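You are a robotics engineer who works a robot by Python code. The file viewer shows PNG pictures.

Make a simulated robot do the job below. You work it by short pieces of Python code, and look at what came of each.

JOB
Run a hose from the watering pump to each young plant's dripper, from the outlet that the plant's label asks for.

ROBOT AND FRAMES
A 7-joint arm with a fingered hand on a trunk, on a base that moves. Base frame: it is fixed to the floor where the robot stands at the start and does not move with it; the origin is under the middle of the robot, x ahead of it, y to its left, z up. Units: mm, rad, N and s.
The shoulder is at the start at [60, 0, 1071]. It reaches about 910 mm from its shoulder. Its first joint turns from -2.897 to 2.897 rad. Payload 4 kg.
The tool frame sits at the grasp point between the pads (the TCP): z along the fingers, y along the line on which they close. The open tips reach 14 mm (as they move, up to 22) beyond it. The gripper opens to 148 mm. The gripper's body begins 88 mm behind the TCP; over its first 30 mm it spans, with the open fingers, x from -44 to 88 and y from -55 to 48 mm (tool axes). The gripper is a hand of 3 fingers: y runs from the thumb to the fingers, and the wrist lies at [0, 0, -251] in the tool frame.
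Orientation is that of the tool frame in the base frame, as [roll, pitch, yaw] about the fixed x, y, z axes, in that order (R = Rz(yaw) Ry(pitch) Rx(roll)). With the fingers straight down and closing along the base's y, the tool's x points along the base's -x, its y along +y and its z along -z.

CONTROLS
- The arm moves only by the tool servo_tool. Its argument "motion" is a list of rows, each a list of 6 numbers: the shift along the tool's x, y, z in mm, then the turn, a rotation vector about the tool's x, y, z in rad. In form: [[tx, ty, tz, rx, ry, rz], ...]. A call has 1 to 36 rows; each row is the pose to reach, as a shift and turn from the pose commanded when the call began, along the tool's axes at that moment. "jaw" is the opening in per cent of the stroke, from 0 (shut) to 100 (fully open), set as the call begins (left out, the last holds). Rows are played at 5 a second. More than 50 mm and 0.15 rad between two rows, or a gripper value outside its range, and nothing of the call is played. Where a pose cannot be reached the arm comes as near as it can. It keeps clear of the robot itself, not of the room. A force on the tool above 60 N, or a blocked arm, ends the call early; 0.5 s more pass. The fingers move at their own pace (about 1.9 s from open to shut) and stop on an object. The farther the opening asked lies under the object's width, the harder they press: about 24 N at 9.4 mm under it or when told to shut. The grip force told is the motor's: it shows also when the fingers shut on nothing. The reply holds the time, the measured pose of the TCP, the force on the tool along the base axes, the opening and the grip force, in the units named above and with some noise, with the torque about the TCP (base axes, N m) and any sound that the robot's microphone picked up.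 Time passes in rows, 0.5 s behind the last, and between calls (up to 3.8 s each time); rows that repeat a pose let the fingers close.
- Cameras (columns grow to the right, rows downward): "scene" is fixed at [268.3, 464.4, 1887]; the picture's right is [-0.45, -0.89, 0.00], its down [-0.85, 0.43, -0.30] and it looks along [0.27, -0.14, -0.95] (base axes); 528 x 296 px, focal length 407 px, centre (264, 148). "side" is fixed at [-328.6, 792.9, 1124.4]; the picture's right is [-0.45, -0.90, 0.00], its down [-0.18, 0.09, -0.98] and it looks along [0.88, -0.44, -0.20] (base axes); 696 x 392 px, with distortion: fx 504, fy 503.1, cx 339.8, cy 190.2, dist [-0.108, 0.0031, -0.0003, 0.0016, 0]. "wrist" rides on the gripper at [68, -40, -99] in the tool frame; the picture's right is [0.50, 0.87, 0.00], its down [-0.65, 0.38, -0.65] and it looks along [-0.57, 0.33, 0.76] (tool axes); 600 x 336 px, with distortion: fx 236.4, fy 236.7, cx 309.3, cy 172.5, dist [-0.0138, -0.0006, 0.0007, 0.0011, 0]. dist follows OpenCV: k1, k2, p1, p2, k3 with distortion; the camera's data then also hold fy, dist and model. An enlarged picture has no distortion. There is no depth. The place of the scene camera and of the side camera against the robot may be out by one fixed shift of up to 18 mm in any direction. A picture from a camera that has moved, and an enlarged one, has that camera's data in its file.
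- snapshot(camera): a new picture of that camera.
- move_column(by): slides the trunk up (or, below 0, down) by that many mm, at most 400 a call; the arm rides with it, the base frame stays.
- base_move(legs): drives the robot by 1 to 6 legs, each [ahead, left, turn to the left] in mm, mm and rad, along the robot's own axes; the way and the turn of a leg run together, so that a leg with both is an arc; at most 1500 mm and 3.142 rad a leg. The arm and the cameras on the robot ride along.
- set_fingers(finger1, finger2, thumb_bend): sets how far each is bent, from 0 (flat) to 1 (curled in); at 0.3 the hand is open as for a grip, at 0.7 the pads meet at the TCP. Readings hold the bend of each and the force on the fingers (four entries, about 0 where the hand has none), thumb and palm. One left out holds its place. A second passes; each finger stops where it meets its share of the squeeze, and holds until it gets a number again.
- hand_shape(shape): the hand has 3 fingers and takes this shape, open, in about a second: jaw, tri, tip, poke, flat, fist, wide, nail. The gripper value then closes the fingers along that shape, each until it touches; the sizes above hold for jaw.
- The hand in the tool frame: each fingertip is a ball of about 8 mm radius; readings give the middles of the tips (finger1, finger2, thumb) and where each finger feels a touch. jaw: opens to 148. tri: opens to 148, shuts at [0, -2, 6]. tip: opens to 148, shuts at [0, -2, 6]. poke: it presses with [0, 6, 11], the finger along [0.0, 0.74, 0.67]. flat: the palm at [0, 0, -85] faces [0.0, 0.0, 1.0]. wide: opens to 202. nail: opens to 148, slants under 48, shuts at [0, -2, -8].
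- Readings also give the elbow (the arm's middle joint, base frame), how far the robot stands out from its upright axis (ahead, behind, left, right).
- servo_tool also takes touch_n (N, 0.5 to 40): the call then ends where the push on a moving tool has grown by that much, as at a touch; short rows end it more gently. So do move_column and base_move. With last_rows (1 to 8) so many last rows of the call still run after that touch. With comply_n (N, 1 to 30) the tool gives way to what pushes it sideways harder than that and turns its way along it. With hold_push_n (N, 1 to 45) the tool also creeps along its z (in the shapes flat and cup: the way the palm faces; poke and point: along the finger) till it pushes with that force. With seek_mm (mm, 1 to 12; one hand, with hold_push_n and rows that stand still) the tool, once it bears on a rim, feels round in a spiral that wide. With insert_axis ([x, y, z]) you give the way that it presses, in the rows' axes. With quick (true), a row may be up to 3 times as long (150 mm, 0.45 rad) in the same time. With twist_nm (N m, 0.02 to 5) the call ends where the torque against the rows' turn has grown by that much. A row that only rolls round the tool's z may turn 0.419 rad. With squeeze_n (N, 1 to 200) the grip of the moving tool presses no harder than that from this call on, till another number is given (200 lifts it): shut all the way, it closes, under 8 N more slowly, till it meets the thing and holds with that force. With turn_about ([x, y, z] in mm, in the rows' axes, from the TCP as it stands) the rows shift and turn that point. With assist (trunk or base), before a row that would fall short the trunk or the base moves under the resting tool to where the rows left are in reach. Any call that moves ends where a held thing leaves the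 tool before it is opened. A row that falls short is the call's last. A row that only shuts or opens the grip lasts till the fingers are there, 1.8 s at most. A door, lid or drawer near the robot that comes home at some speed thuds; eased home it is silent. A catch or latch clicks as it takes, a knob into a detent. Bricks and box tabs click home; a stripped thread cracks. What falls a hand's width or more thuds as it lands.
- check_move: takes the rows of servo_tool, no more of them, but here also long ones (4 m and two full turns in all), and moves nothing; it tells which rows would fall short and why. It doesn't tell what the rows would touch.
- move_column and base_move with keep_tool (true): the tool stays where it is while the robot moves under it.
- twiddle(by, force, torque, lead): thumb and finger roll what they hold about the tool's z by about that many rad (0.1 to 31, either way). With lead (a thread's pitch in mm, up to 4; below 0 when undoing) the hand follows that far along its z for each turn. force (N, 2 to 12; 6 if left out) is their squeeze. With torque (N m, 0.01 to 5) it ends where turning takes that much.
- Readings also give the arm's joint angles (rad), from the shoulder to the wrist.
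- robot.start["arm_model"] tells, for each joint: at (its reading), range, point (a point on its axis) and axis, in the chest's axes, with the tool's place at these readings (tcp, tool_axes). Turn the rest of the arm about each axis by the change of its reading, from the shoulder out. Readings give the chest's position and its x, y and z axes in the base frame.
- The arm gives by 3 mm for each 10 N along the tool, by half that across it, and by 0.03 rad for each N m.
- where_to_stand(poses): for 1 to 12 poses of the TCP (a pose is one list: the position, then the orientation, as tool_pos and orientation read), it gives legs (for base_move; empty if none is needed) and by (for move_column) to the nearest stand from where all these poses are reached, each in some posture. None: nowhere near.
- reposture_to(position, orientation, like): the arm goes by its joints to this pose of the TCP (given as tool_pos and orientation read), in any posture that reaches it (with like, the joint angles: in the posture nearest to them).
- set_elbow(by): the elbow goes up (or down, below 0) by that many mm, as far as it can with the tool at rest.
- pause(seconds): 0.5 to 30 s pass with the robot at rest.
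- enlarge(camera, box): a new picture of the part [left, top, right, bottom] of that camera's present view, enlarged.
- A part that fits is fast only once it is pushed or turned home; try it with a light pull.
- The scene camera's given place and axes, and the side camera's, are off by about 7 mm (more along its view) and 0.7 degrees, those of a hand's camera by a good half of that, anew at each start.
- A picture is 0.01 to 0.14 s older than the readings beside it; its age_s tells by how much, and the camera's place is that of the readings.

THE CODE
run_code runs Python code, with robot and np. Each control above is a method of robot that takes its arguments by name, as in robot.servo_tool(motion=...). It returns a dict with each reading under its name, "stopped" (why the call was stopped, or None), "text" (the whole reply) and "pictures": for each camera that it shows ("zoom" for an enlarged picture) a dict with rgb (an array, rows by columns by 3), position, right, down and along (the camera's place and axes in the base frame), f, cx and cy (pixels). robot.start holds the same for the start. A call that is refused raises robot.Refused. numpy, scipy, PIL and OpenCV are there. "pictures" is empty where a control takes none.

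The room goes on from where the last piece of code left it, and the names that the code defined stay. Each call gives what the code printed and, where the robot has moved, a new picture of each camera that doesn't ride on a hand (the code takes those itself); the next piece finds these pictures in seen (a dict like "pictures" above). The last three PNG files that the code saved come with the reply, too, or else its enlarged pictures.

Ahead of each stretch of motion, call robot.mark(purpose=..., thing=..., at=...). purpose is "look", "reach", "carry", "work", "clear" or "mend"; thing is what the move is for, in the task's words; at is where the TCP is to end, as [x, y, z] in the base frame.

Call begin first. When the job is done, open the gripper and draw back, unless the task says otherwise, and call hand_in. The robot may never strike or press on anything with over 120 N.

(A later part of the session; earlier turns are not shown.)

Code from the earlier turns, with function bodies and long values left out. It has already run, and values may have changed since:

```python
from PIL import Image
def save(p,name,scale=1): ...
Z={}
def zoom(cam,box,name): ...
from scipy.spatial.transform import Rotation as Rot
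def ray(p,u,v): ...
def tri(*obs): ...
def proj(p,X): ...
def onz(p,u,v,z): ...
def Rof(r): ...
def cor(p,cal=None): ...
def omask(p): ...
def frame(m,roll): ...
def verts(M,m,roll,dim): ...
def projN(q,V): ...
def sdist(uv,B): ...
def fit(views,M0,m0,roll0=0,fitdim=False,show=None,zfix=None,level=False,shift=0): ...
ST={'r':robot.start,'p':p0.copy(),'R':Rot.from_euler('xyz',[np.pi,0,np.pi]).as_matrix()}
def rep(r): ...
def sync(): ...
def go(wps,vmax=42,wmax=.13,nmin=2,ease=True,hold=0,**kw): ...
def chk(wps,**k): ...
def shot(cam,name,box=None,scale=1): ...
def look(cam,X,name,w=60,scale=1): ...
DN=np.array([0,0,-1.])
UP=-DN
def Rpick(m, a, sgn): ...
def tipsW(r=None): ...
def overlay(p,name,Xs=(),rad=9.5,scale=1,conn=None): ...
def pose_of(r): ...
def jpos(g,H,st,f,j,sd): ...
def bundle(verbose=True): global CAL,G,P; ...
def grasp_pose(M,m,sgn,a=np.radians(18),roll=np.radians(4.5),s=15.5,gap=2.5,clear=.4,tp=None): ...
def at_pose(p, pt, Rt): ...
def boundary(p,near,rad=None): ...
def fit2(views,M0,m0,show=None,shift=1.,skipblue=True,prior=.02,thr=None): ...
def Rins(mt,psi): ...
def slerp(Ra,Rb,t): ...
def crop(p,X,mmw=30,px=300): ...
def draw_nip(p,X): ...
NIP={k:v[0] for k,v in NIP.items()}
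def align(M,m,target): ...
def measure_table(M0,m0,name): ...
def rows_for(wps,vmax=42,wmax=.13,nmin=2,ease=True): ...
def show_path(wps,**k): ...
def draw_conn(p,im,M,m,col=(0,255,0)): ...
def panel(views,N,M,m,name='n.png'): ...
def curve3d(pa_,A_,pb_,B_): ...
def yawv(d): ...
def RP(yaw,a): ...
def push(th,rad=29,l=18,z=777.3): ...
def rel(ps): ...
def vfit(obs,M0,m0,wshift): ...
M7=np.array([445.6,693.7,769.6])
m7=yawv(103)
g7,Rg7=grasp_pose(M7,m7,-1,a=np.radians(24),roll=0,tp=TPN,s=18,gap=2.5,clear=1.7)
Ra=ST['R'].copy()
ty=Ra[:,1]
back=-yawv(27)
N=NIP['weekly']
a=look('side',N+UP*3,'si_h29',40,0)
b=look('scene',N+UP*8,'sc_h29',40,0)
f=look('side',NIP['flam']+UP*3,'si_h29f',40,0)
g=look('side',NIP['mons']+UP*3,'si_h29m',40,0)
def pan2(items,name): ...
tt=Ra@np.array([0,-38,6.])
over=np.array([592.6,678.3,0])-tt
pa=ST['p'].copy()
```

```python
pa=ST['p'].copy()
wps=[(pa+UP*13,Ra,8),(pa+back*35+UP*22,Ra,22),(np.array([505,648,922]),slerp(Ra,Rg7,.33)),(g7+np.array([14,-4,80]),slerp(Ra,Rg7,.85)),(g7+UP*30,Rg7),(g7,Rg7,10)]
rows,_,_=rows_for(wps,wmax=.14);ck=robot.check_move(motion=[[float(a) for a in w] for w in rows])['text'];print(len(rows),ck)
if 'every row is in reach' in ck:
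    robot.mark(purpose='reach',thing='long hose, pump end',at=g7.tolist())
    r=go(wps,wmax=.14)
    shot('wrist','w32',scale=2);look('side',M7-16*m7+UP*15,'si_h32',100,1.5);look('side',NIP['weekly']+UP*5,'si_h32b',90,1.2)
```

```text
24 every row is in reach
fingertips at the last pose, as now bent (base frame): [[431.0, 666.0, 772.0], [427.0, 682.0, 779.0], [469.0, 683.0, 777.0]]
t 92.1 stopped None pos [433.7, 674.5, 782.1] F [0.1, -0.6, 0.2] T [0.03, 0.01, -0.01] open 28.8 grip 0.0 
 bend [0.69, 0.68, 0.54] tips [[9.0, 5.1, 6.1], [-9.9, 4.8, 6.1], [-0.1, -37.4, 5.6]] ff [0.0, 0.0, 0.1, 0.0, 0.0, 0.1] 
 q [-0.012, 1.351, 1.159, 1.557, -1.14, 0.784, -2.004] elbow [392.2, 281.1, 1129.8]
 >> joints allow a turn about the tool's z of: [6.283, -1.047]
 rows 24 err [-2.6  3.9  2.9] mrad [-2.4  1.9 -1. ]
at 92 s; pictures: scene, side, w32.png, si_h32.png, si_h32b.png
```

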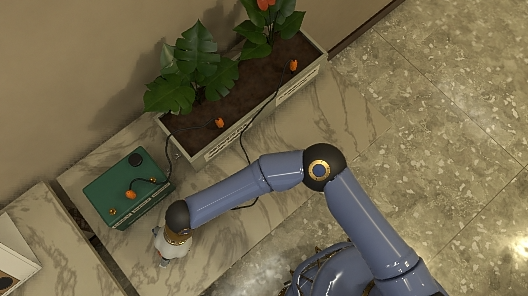

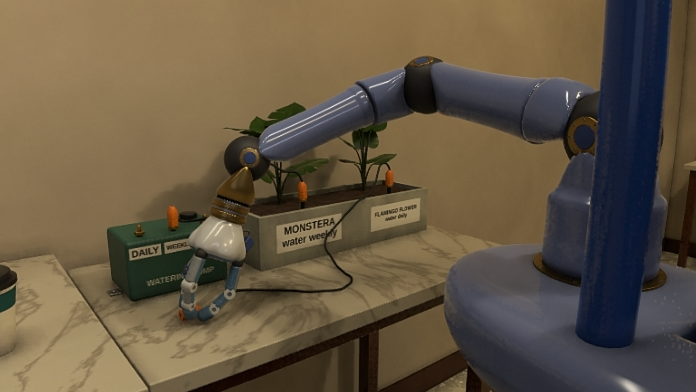

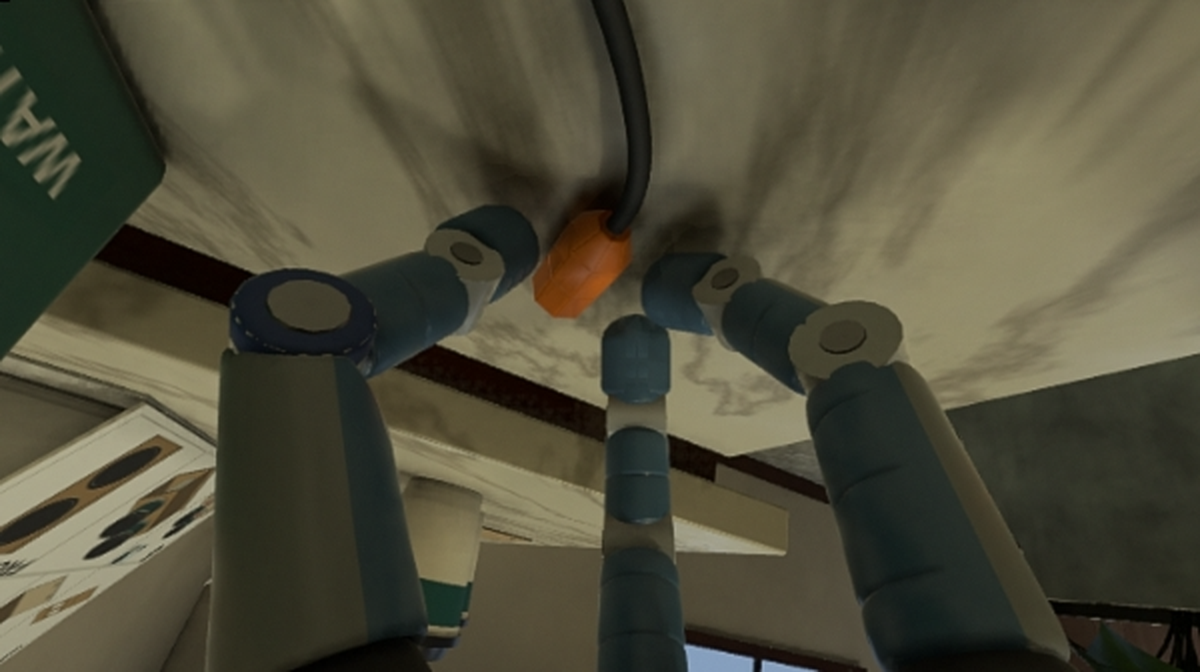

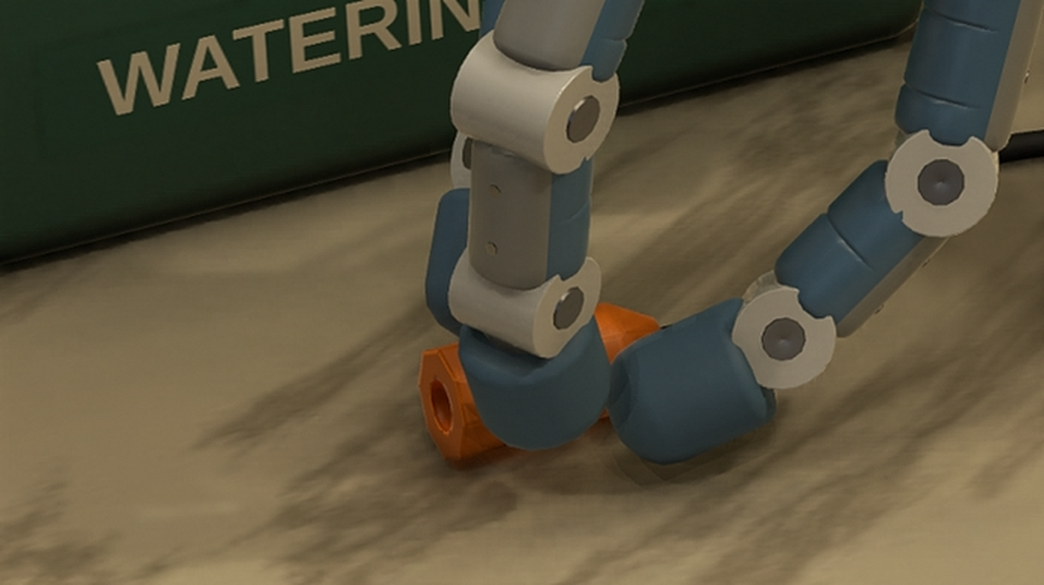

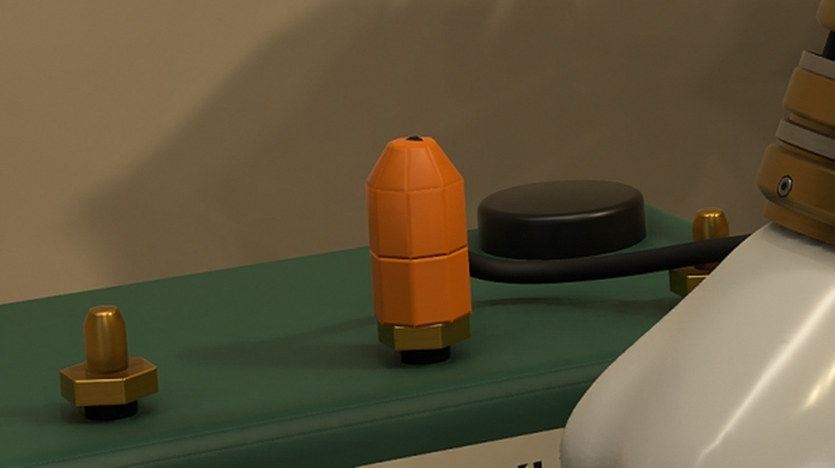

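```python
ST['p']=ST['p']+np.array([-1.5,1.4,2.4]);l7=np.cross(DN,m7)
r=go([(g7+l7*1.5+UP*.2,Rg7)],nmin=1)
r=robot.set_fingers(thumb_bend=.8);rep(r)
shot('wrist','w33',scale=2);wz=shot('wrist','wz33',[260,100,380,200],0);look('side',M7-16*m7+UP*15,'si_h33',80,1.5);b=look('scene',M7-16*m7,'sc_h33',44,0)
c=fit2([at_pose(wz,ST['p'],ST['R']),Z['si_h33']],ST['p']+ST['R']@[-16,-4,17],ST['R']@[-.915,0,.4],show='f1.png',shift=1)
```

```text
t 92.8 stopped None pos [436.2, 671.9, 779.2] F [0.2, 0.1, -0.3] T [-0.02, -0.02, 0.04] open 28.8 grip 0.1 
 bend [0.69, 0.68, 0.54] tips [[9.0, 5.1, 6.1], [-9.9, 4.8, 6.1], [-0.1, -37.4, 5.6]] ff [0.0, 0.1, 0.1, 0.1, 0.0, 0.0] 
 q [-0.009, 1.356, 1.155, 1.552, -1.14, 0.782, -2.012] elbow [394.8, 276.3, 1127.3]
 >> joints allow a turn about the tool's z of: [6.283, -1.047]
 rows 1 err [-1.5  1.  -0.2] mrad [-2.   0.1 -1.9]
t 94.1 stopped None pos [437.5, 672.0, 779.6] F [-0.9, -1.4, 3.2] T [0.06, 0.01, 0.04] open 14.1 grip 18.6 
 bend [0.68, 0.67, 0.66] tips [[8.7, 9.5, 6.9], [-8.3, 7.4, 6.9], [0.3, -19.3, 7.9]] ff [9.7, 9.4, 0.0, 0.0, 18.0, 0.1] 
 q [-0.009, 1.356, 1.157, 1.552, -1.14, 0.784, -2.012] elbow [394.8, 276.3, 1127.3]
 >> mean force: [0.07, -0.13, 0.7]
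 >> touch: [[7.6, 2.4, 6.6], [-9.8, 4.0, 14.5], [1.1, -15.2, 9.1]]
mouth [437.6 694.3 768.3] axis [-0.27, 0.963, -0.005] roll -16 cost 2.18 shifts [-0.2 -0.4  4.4 -0.5]
 in tool: mouth [-16.4  -5.1  19.4] axis [-0.91, 0.047, 0.411]
at 94 s; pictures: scene, side, w33.png, si_h33.png, f1.png
```

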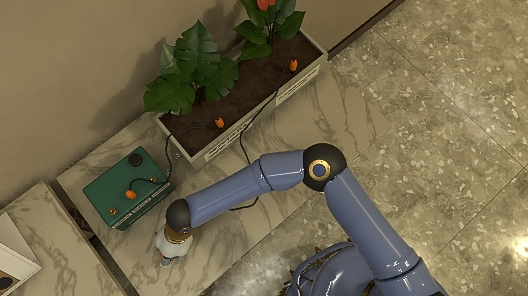

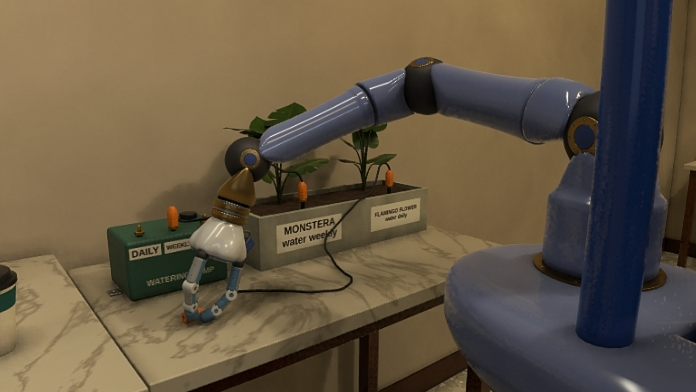

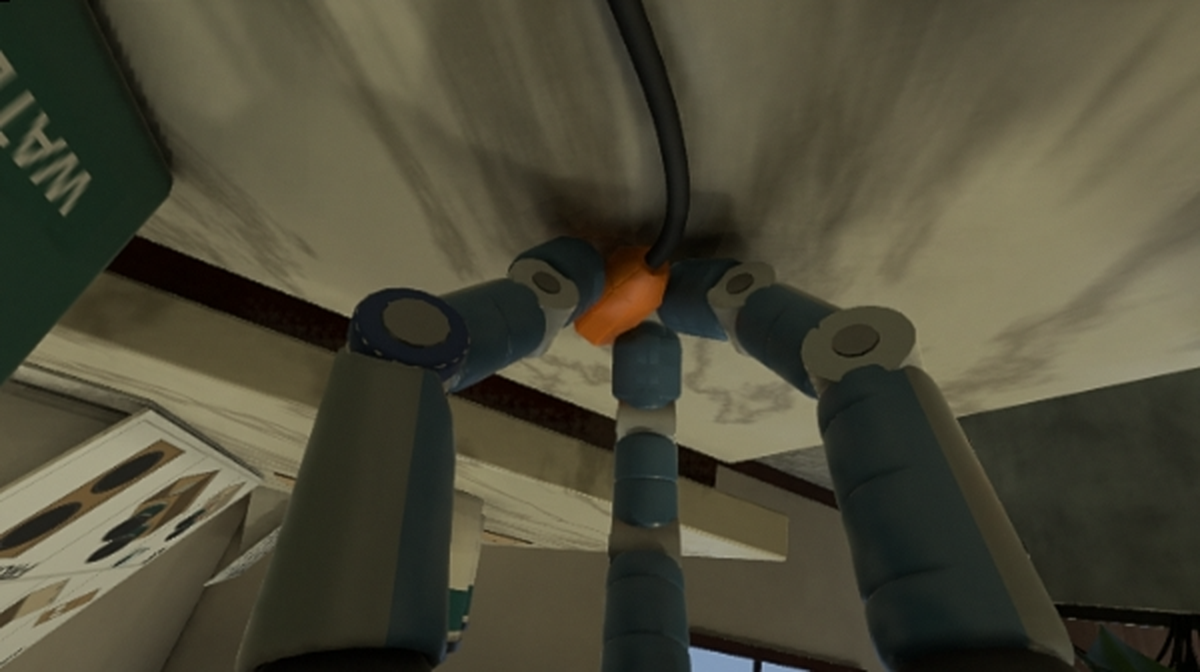

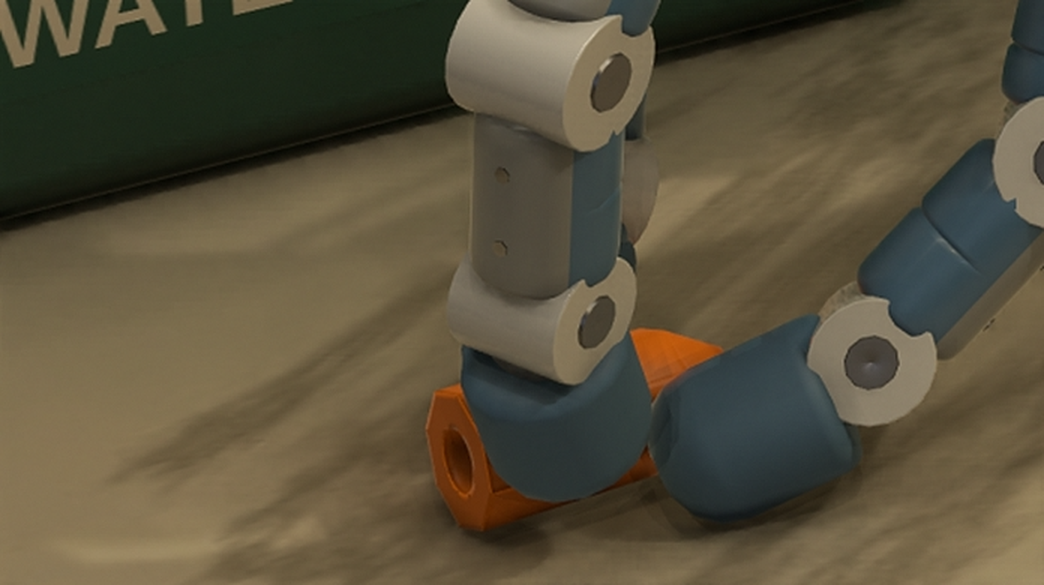

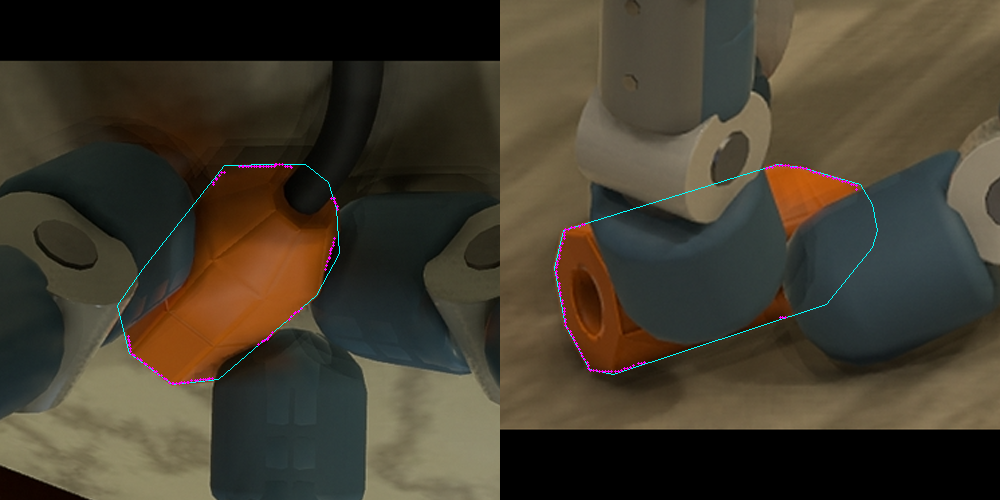

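```python
mt=np.array([-.895,.03,.445]);Mt=np.array([-14.8,-5.5,17.8])
PSI=np.radians(3);Ri=Rins(mt,PSI);N=NIP['daily'];pe=N+UP*12-Ri@Mt
pa=ST['p'].copy();Ra=ST['R'].copy()
wps=[(pa+np.array([0,0,30]),Ra,14),(np.array([455,688,880]),slerp(Ra,Ri,.36)),(np.array([510,718,936]),slerp(Ra,Ri,.8)),(pe+np.array([-14,-1,13]),slerp(Ra,Ri,.98)),(pe,Ri,12)]
rows,_,_=rows_for(wps,vmax=34,wmax=.12);ck=robot.check_move(motion=[[float(a) for a in w] for w in rows])['text'];print(pe,len(rows),ck)
if 'every row is in reach' in ck:
    robot.mark(purpose='carry',thing='long hose to the daily outlet',at=pe.tolist())
    r=go(wps,vmax=34,wmax=.12)
    shot('wrist','wz34',[240,80,380,215],0);look('side',N+UP*14,'si_h34',70,1.5);look('scene',N+UP*18,'sc_h34',50,0)
    V=[at_pose(Z['wz34'],ST['p'],ST['R']),Z['si_h34'],Z['sc_h34']]
    c=fit2(V,N+UP*12,DN,shift=.4);print(c[0]-N);panel(V,N,c[0],c[1]);shot('wrist','w34',scale=2)
```

```text
[570.2 729.6 923.6] 21 every row is in reach
fingertips at the last pose, as now bent (base frame): [[579.0, 722.0, 927.0], [572.0, 723.0, 912.0], [576.0, 750.0, 920.0]]
t 98.5 stopped None pos [570.2, 730.9, 923.2] F [0.6, -0.4, 0.1] T [0.01, 0.0, -0.03] open 14.5 grip 18.0 
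 bend [0.69, 0.68, 0.66] tips [[6.6, 8.2, 6.1], [-10.7, 7.4, 7.0], [0.5, -19.9, 8.7]] ff [10.4, 8.0, 0.1, 0.0, 18.4, 0.1] 
 q [-0.63, 1.084, 0.684, 1.37, -1.998, 1.203, -2.583] elbow [300.0, 442.7, 1201.5]
 >> touch: [[6.2, 2.4, 7.1], [-11.5, 1.9, 14.5], [0.9, -16.2, 10.0]]
 >> joints allow a turn about the tool's z of: [6.109, -0.349]
 rows 21 err [ 0.   1.3 -0.4] mrad [ 1.6  6.4 -0.2]
mouth [578.8 736.8 900.6] axis [0.061, 0.081, -0.995] roll -8 cost 14.52 shifts [-1.3 -4.   0.6 -0.   0.5  0.2]
 in tool: mouth [-16.8  -6.1  18.2] axis [-0.864, -0.049, 0.501]
[-0.5  0.7 10. ]
at 99 s; pictures: scene, side, si_h34.png, n.png, w34.png
```

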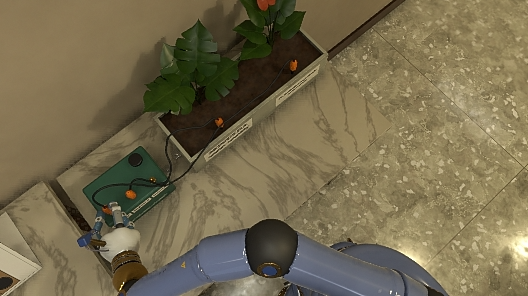

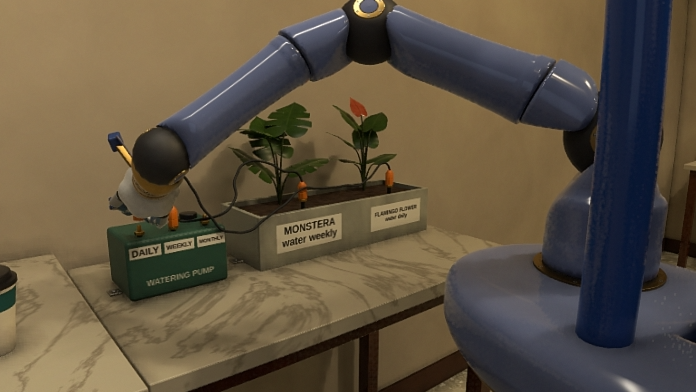

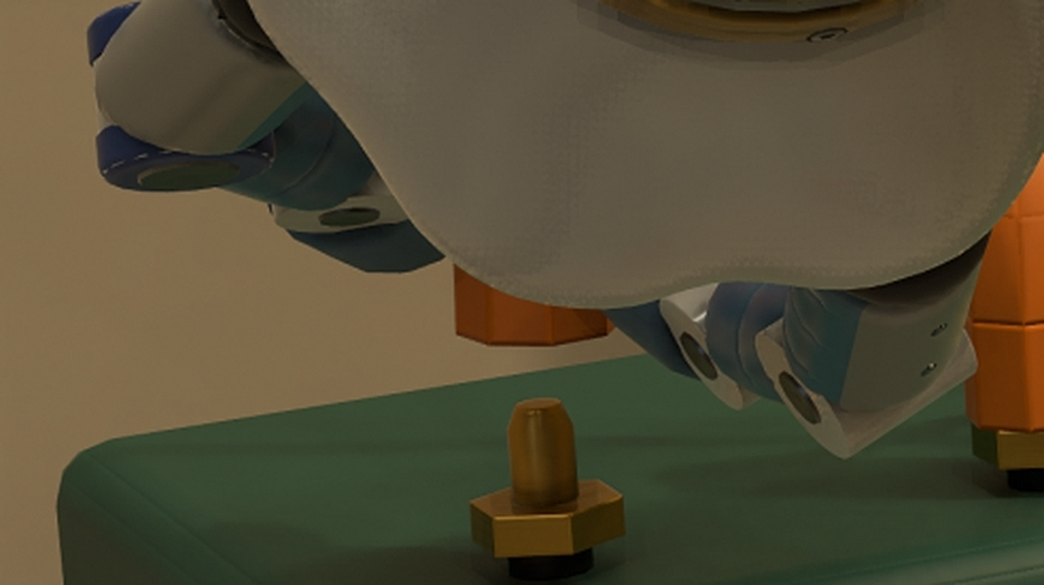

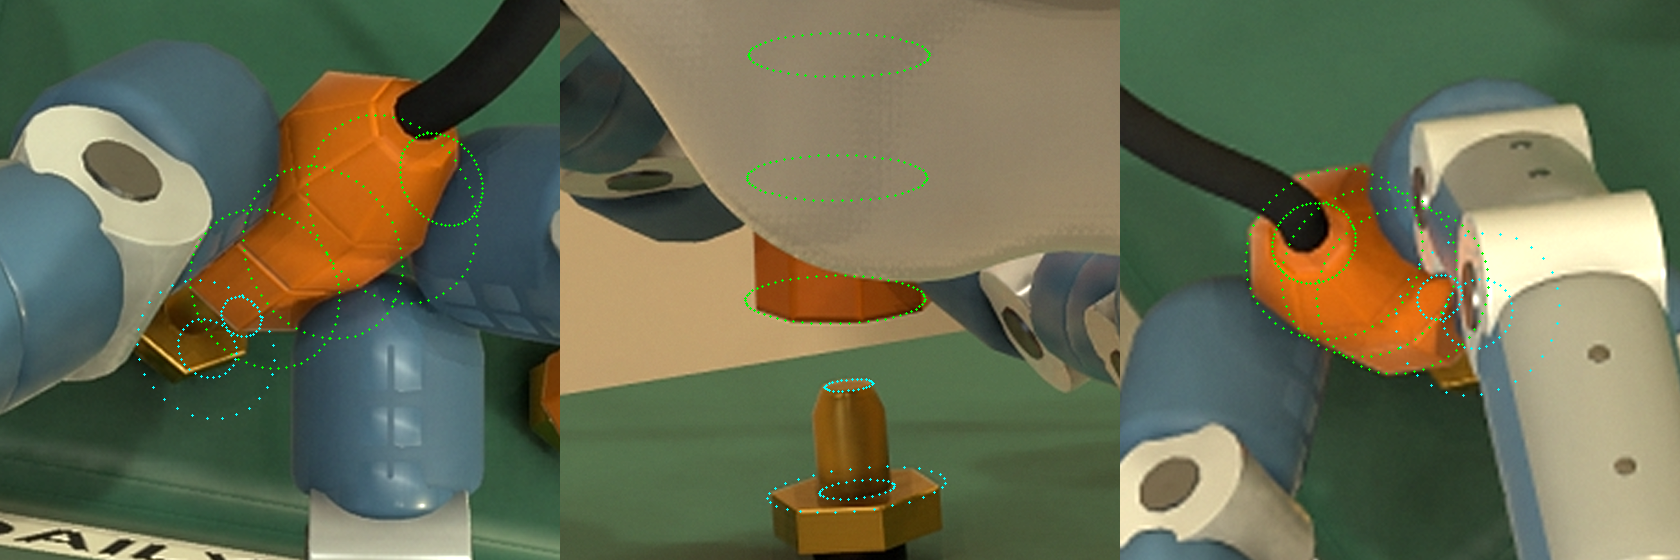

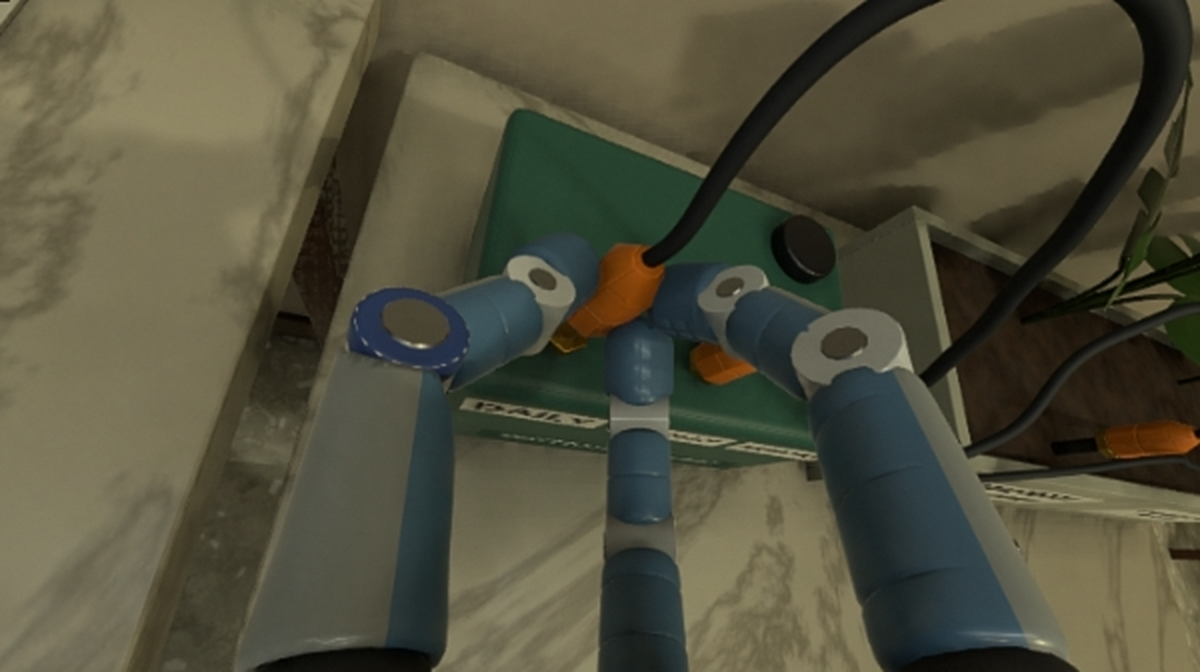

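```python
pn,Rn,Mt=align(N+[-.6,.25,10.0],[.04,.048,-1],N+UP*2.5)
r=go([(pn,Rn)],vmax=4,wmax=.04)
shot('wrist','wz35',[240,80,380,215],0);look('side',N+UP*8,'si_h35',70,1.5);look('scene',N+UP*15,'sc_h35',50,0)
V=[at_pose(Z['wz35'],ST['p'],ST['R']),Z['si_h35'],Z['sc_h35']]
c=fit2(V,N+UP*2.5,DN,shift=.4);print(c[0]-N);panel(V,N,N+UP*2.5,DN)
```

```text
t 99.4 stopped None pos [571.1, 732.5, 915.6] F [-0.3, 0.7, -1.0] T [-0.01, 0.0, -0.01] open 14.5 grip 18.2 
 bend [0.69, 0.68, 0.66] tips [[6.6, 8.2, 6.1], [-10.7, 7.4, 7.0], [0.5, -19.9, 8.7]] ff [10.4, 8.0, 0.0, 0.0, 18.4, 0.0] 
 q [-0.639, 1.101, 0.684, 1.326, -1.951, 1.197, -2.667] elbow [298.3, 444.9, 1198.5]
 >> touch: [[7.0, 2.7, 7.1], [-10.2, 2.1, 15.6], [0.3, -16.6, 9.6]]
 >> joints allow a turn about the tool's z of: [6.109, -0.349]
 rows 2 err [-0.6  2.  -1.1] mrad [0.6 1.5 0.3]
mouth [580.2 736.5 891.4] axis [0.02, 0.021, -1.0] roll -7 cost 30.64 shifts [-0.9 -3.6  0.6 -0.1  1.2  0.2]
 in tool: mouth [-17.9  -6.2  19.8] axis [-0.865, -0.036, 0.5]
[1.  0.5 0.8]
at 99 s; pictures: scene, side, si_h35.png, n.png
```

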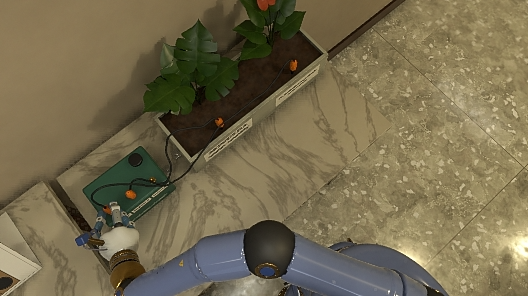

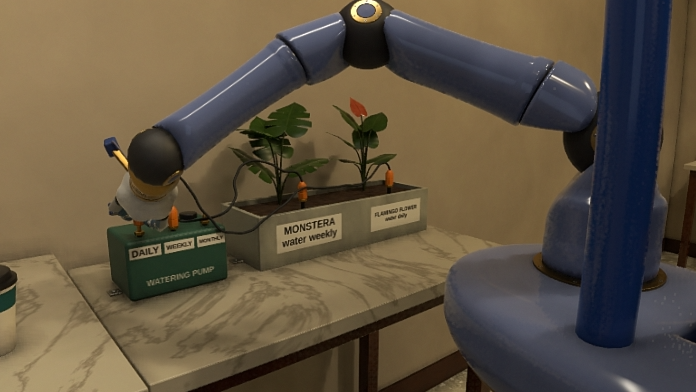

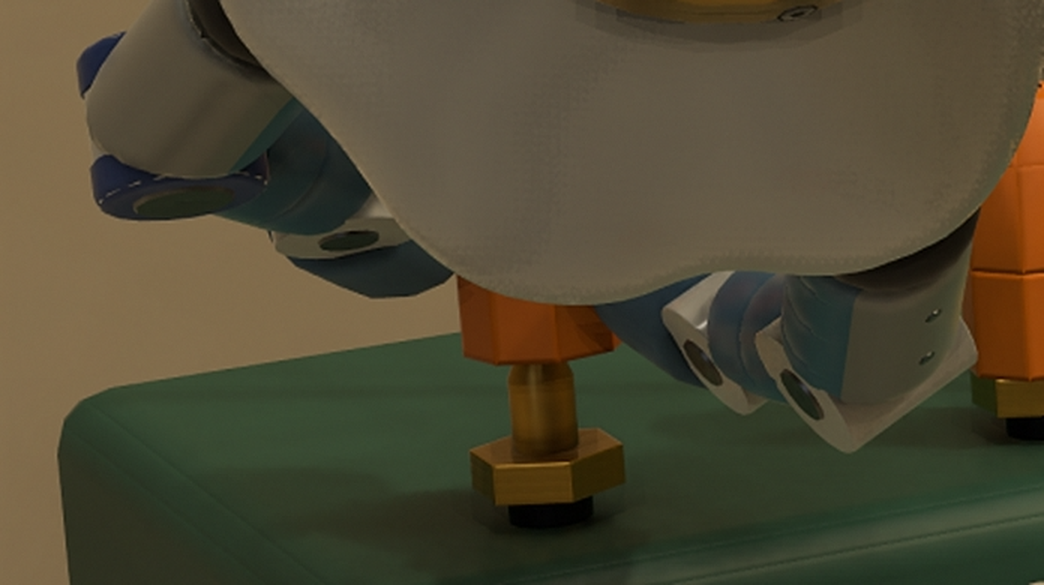

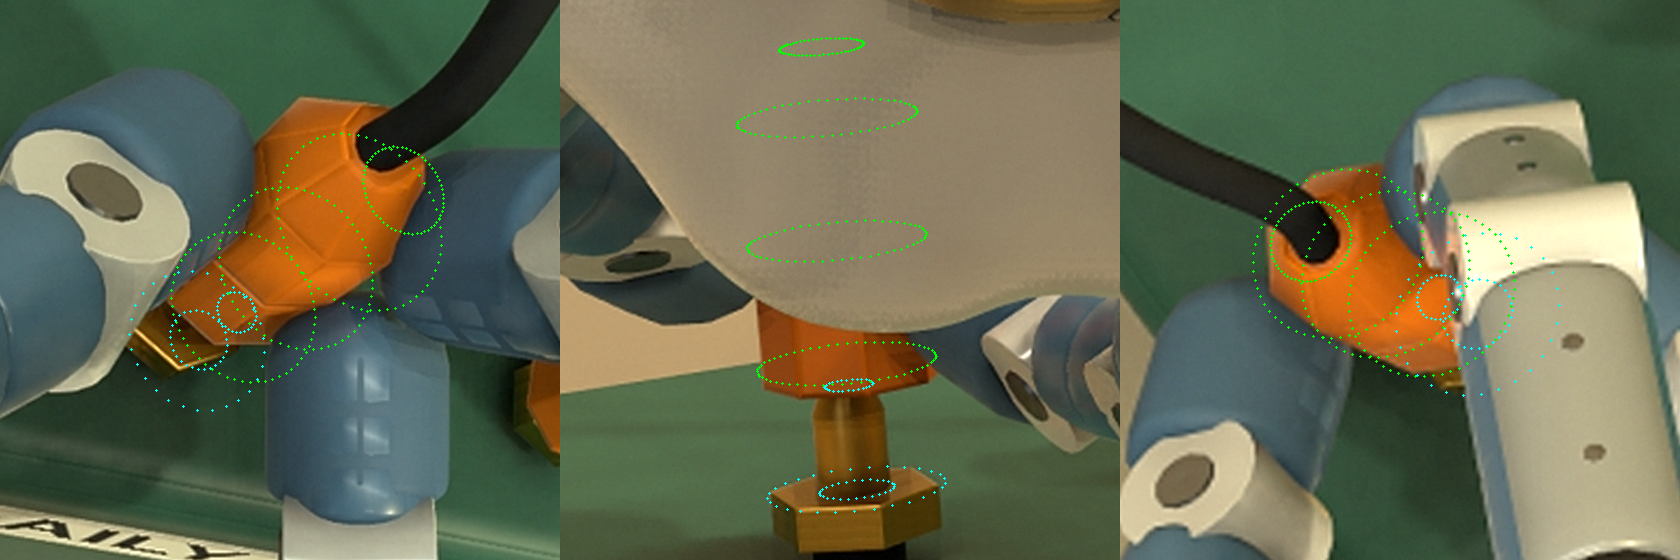

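```python
pa=ST['p'].copy();Ra=ST['R'].copy();d=np.array([-.6,0,0])
robot.mark(purpose='work',thing='long hose onto the daily outlet',at=(pa+d-UP*13.5).tolist())
r=go([(pa+d-UP*1,Ra),(pa+d-UP*21.5,Ra)],vmax=2.2,ease=False,touch_n=20)
print(np.array(r['tool_pos'])-pa)
shot('wrist','wz36',[240,80,380,215],1);look('side',N+UP*0,'si_h36',70,1.5)
```

```text
t 101.6 stopped None pos [569.7, 732.0, 901.2] F [0.1, 0.6, 16.1] T [0.18, -0.11, 0.02] open 14.5 grip 19.3 
 bend [0.69, 0.69, 0.66] tips [[7.4, 6.5, 6.4], [-8.1, 5.7, 6.3], [0.0, -20.9, 9.1]] ff [10.3, 9.0, 0.1, 0.0, 19.8, 0.1] 
 q [-0.653, 1.129, 0.661, 1.319, -1.976, 1.192, -2.627] elbow [297.6, 452.6, 1185.8]
 >> touch: [[8.5, 1.9, 6.7], [-8.4, 1.0, 14.4], [0.0, -15.8, 9.3]]
 >> joints allow a turn about the tool's z of: [6.109, -0.349]
 >> heard: snap
 rows 10 err [-1.4  1.5  6. ] mrad [  8.  -10.1  -2.4]
[ -2.    1.5 -15.5]
at 102 s; pictures: scene, side, wz36.png, si_h36.png
```

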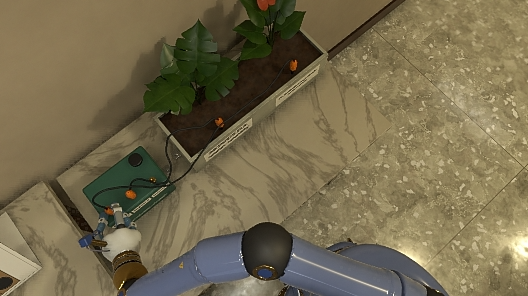

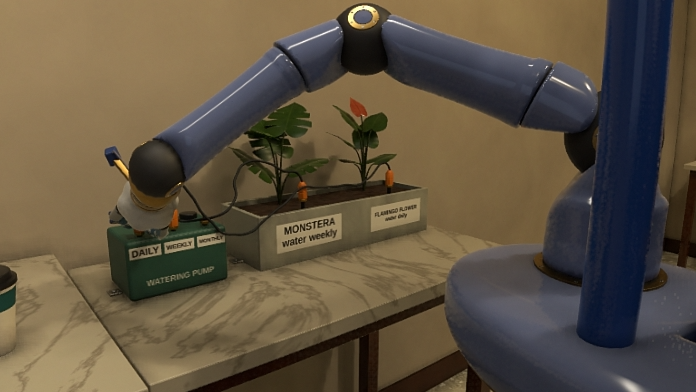

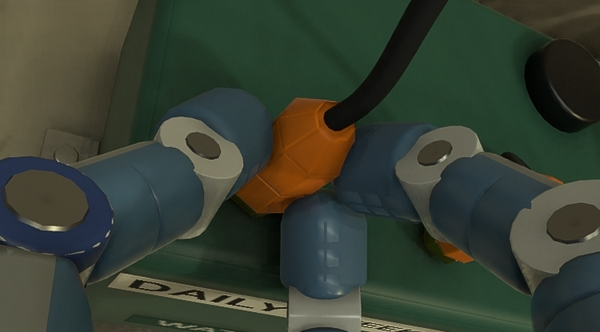

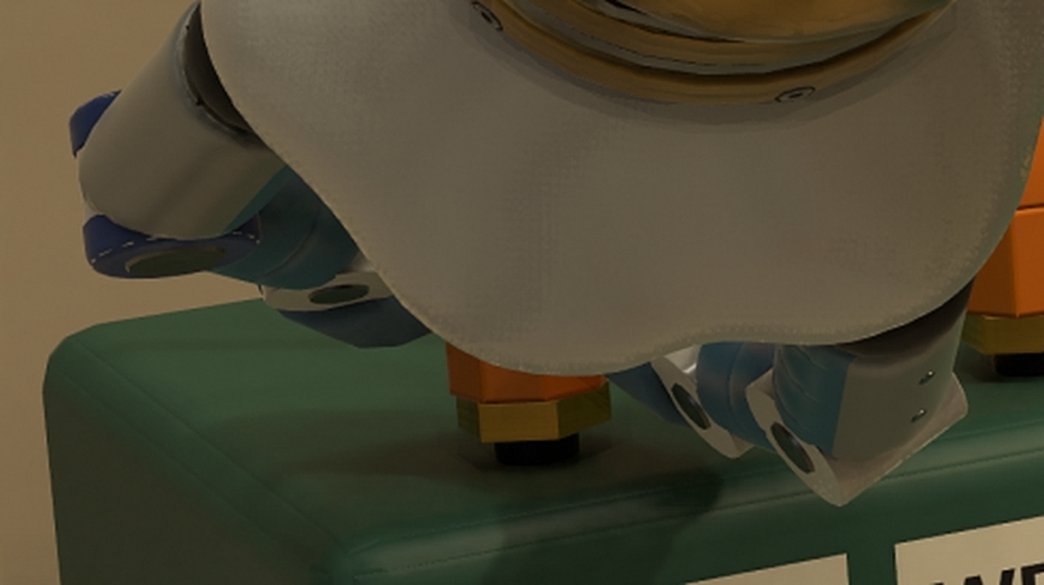

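```python
r=go([(ST['p']+UP*10.7,Ra)],vmax=4)
if r['contact_force'][2]<-2:
    robot.mark(purpose='clear',thing='long hose on the daily outlet',at=[470,700,950])
    r=robot.set_fingers(finger1=.62,finger2=.675,thumb_bend=.55);rep(r)
shot('wrist','w37',scale=2);look('side',N+UP*0,'si_h37',70,1.5)
```

```text
t 102.4 stopped None pos [570.4, 732.7, 902.6] F [0.6, 0.0, -3.0] T [-0.01, 0.03, 0.02] open 14.5 grip 18.3 
 bend [0.69, 0.68, 0.66] tips [[7.1, 7.6, 6.4], [-8.6, 6.2, 7.4], [0.0, -20.9, 9.1]] ff [10.3, 7.9, 0.0, 0.0, 18.4, 0.0] 
 q [-0.641, 1.124, 0.686, 1.321, -1.969, 1.201, -2.653] elbow [301.5, 449.7, 1187.9]
 >> touch: [[7.3, 1.9, 6.5], [-10.1, 0.6, 14.7], [-0.5, -16.7, 9.7]]
 >> joints allow a turn about the tool's z of: [6.109, -0.349]
 rows 3 err [-0.7  2.2 -3.3] mrad [ 1.   2.5 -0.8]
t 103.5 stopped None pos [570.8, 732.4, 906.1] F [0.2, -0.6, 0.5] T [0.0, -0.01, 0.02] open 36.8 grip 0.2 
 bend [0.62, 0.67, 0.55] tips [[18.8, 11.6, 7.2], [-12.5, 7.7, 5.5], [0.0, -36.4, 5.0]] ff [0.0, 0.1, 0.0, 0.0, 0.1, 0.0] 
 q [-0.641, 1.122, 0.686, 1.321, -1.969, 1.201, -2.655] elbow [299.9, 450.3, 1190.5]
 >> mean force: [-0.01, -0.16, -1.17]
at 104 s; pictures: scene, side, w37.png, si_h37.png
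```

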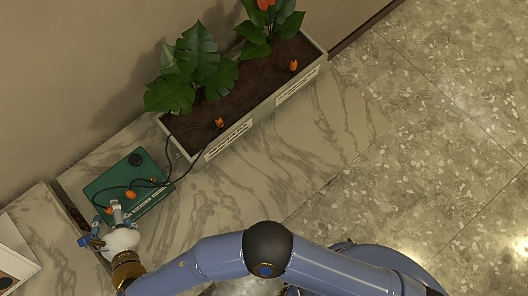

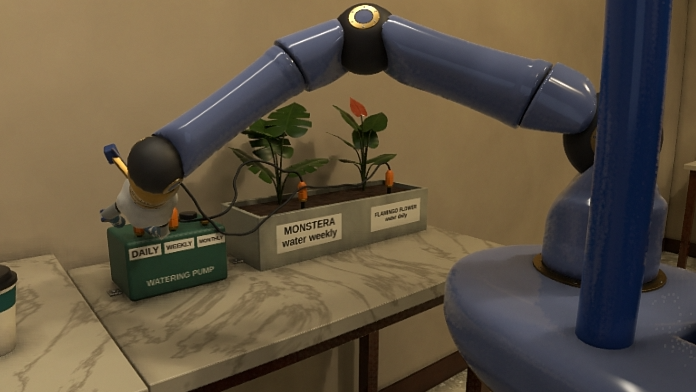

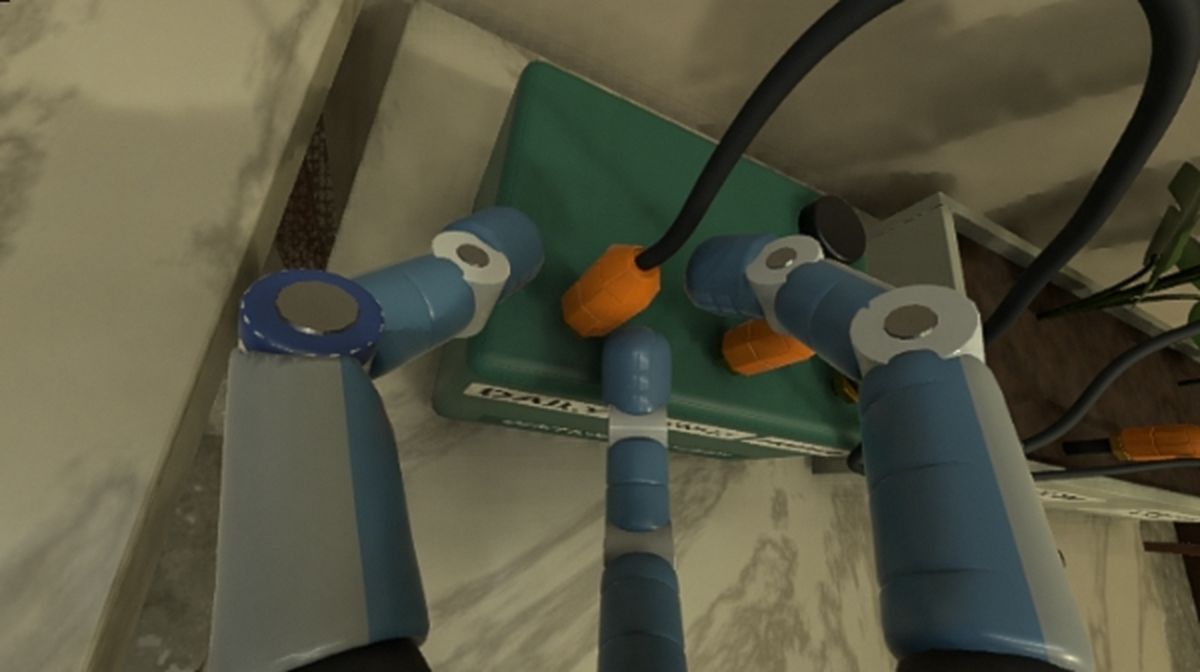

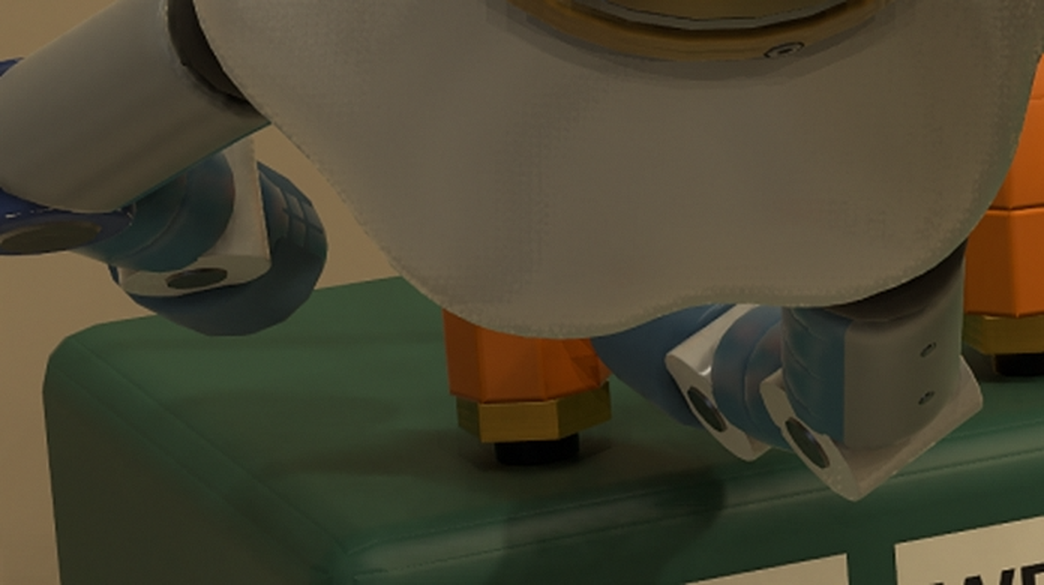

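```python
pa=ST['p'].copy();ty=Ra[:,1];back=-yawv(3)
p1=pa+back*75+UP*38
robot.mark(purpose='clear',thing='long hose on the daily outlet',at=[430,640,1010])
wps=[(pa+back*22+ty*4+UP*9,Ra,11),(p1,Ra,30)]
r=go(wps)
shot('scene','sc_f',[70,30,330,240],2);shot('side','si_f',[100,130,430,290],1.6)
pan2([(look('side',NIP[k]+UP*3,'si_f'+k,40,0),NIP[k]) for k in('daily','weekly','mons','flam')],'n.png')
```

```text
t 105.1 stopped None pos [494.7, 728.0, 944.3] F [0.1, 0.2, -0.1] T [0.01, -0.01, 0.01] open 36.1 grip 0.2 
 bend [0.62, 0.67, 0.55] tips [[20.0, 11.4, 6.2], [-12.5, 7.7, 5.5], [0.0, -36.4, 5.0]] ff [0.1, 0.0, 0.0, 0.1, 0.0, 0.0] 
 q [-0.672, 0.977, 0.744, 1.538, -1.892, 1.326, -2.566] elbow [276.0, 444.9, 1236.3]
 >> joints allow a turn about the tool's z of: [6.109, -0.349]
 rows 6 err [-1.5  1.5  0.4] mrad [2.1 0.6 0.9]
at 105 s; pictures: scene, side, sc_f.png, si_f.png, n.png
```

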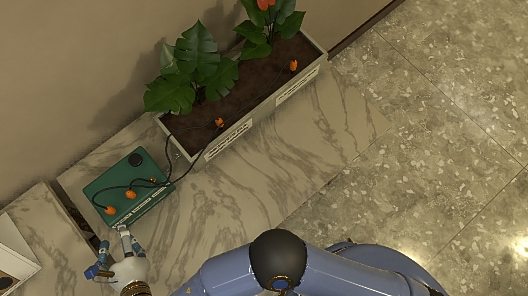

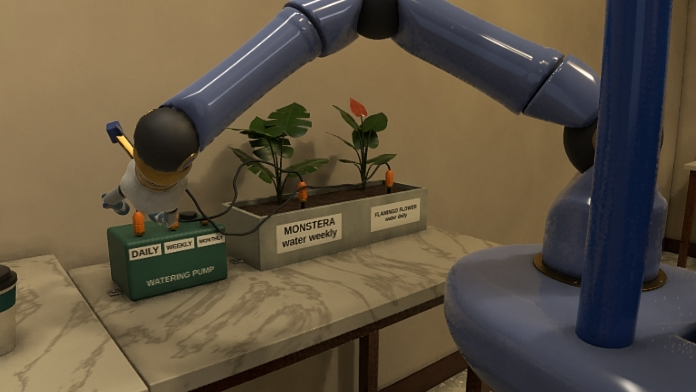

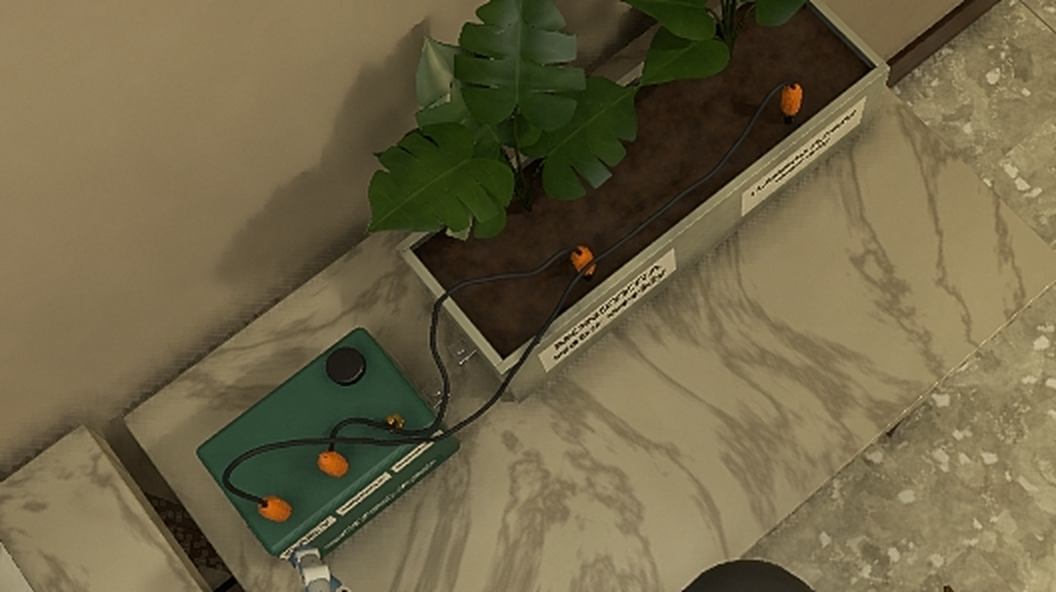

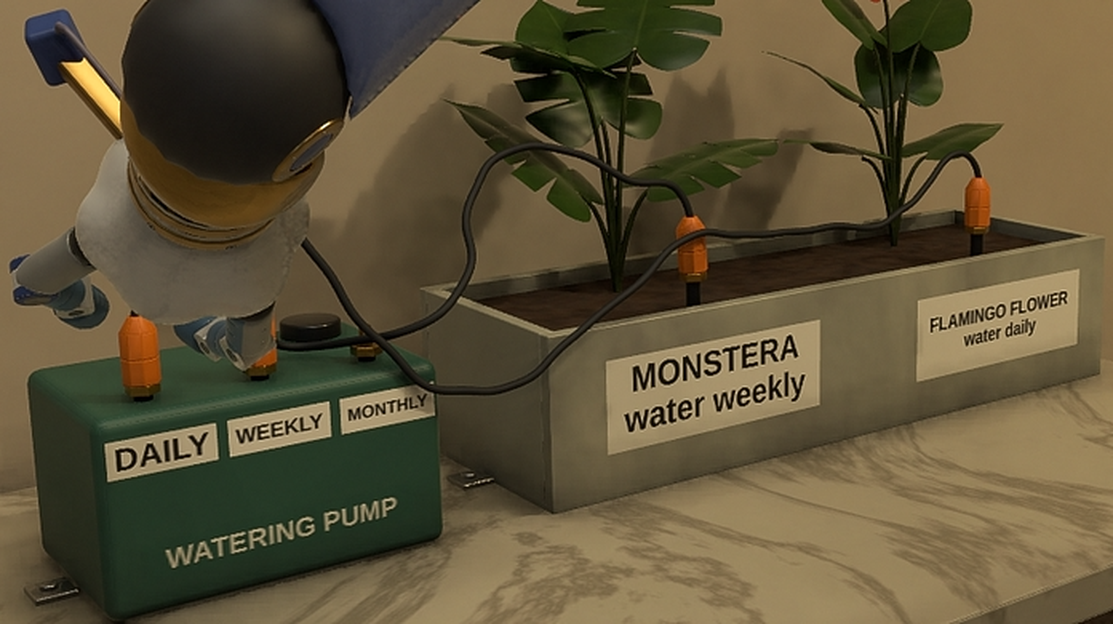

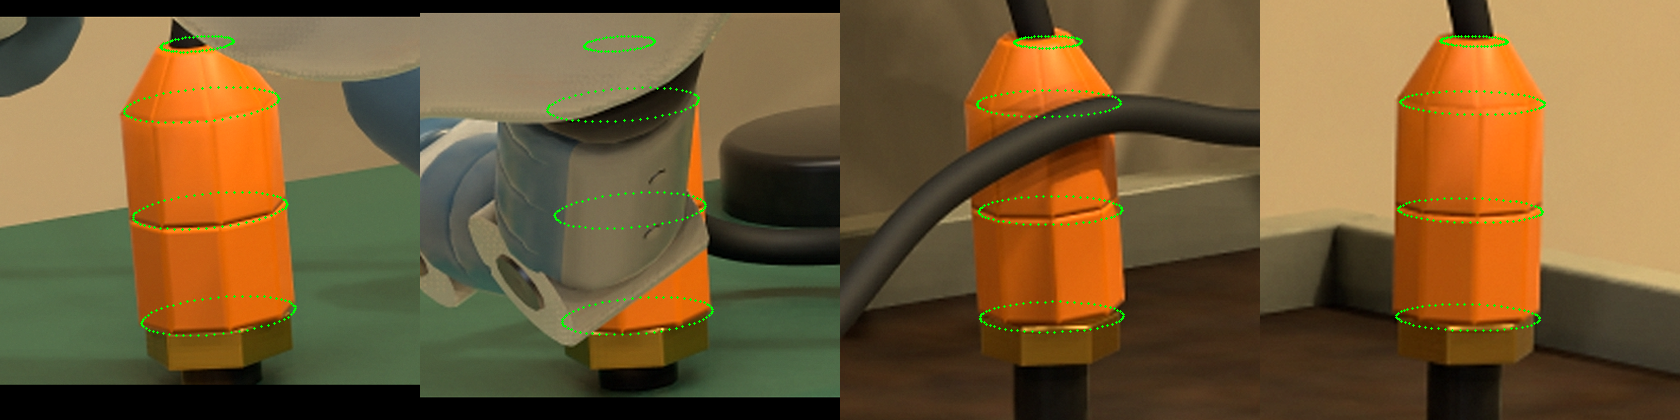

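```python
pf=np.array([440,670,1030.])
wps=[(pf,Rot.from_rotvec([0,0,.25]).as_matrix()@Ra)]
rows,_,_=rows_for(wps,vmax=20);ck=robot.check_move(motion=[[float(a) for a in w] for w in rows])['text'];print(ck)
if 'every row is in reach' in ck:
    robot.mark(purpose='clear',thing='hoses',at=pf.tolist())
    r=go(wps,vmax=20,jaw=100)
shot('scene','sc_f',[70,30,330,240],2);shot('side','si_f',[100,130,430,290],1.6)
pan2([(look('side',NIP[k]+UP*3,'si_f'+k,44,0),NIP[k]) for k in('daily','weekly','mons','flam')],'n.png')
```

```text
every row is in reach
fingertips at the last pose, as now bent (base frame): [[457.0, 665.0, 1044.0], [442.0, 664.0, 1016.0], [435.0, 707.0, 1026.0]]
t 106.9 stopped None pos [440.6, 671.2, 1030.0] F [0.3, 0.2, 0.0] T [-0.03, -0.03, 0.03] open 147.0 grip 0.1 
 bend [0.3, 0.3, 0.31] tips [[71.0, 40.9, 5.6], [-72.2, 41.7, 5.9], [0.0, -81.8, 5.4]] ff [0.0, 0.0, 0.0, 0.1, 0.0, 0.0] 
 q [-0.41, 0.557, 0.908, 2.019, -1.876, 1.101, -2.55] elbow [229.2, 343.6, 1344.6]
 >> joints allow a turn about the tool's z of: [6.109, -0.349]
 rows 7 err [0.6 1.2 0. ] mrad [ 5.3  3.2 -1.1]
at 107 s; pictures: scene, side, sc_f.png, si_f.png, n.png
```

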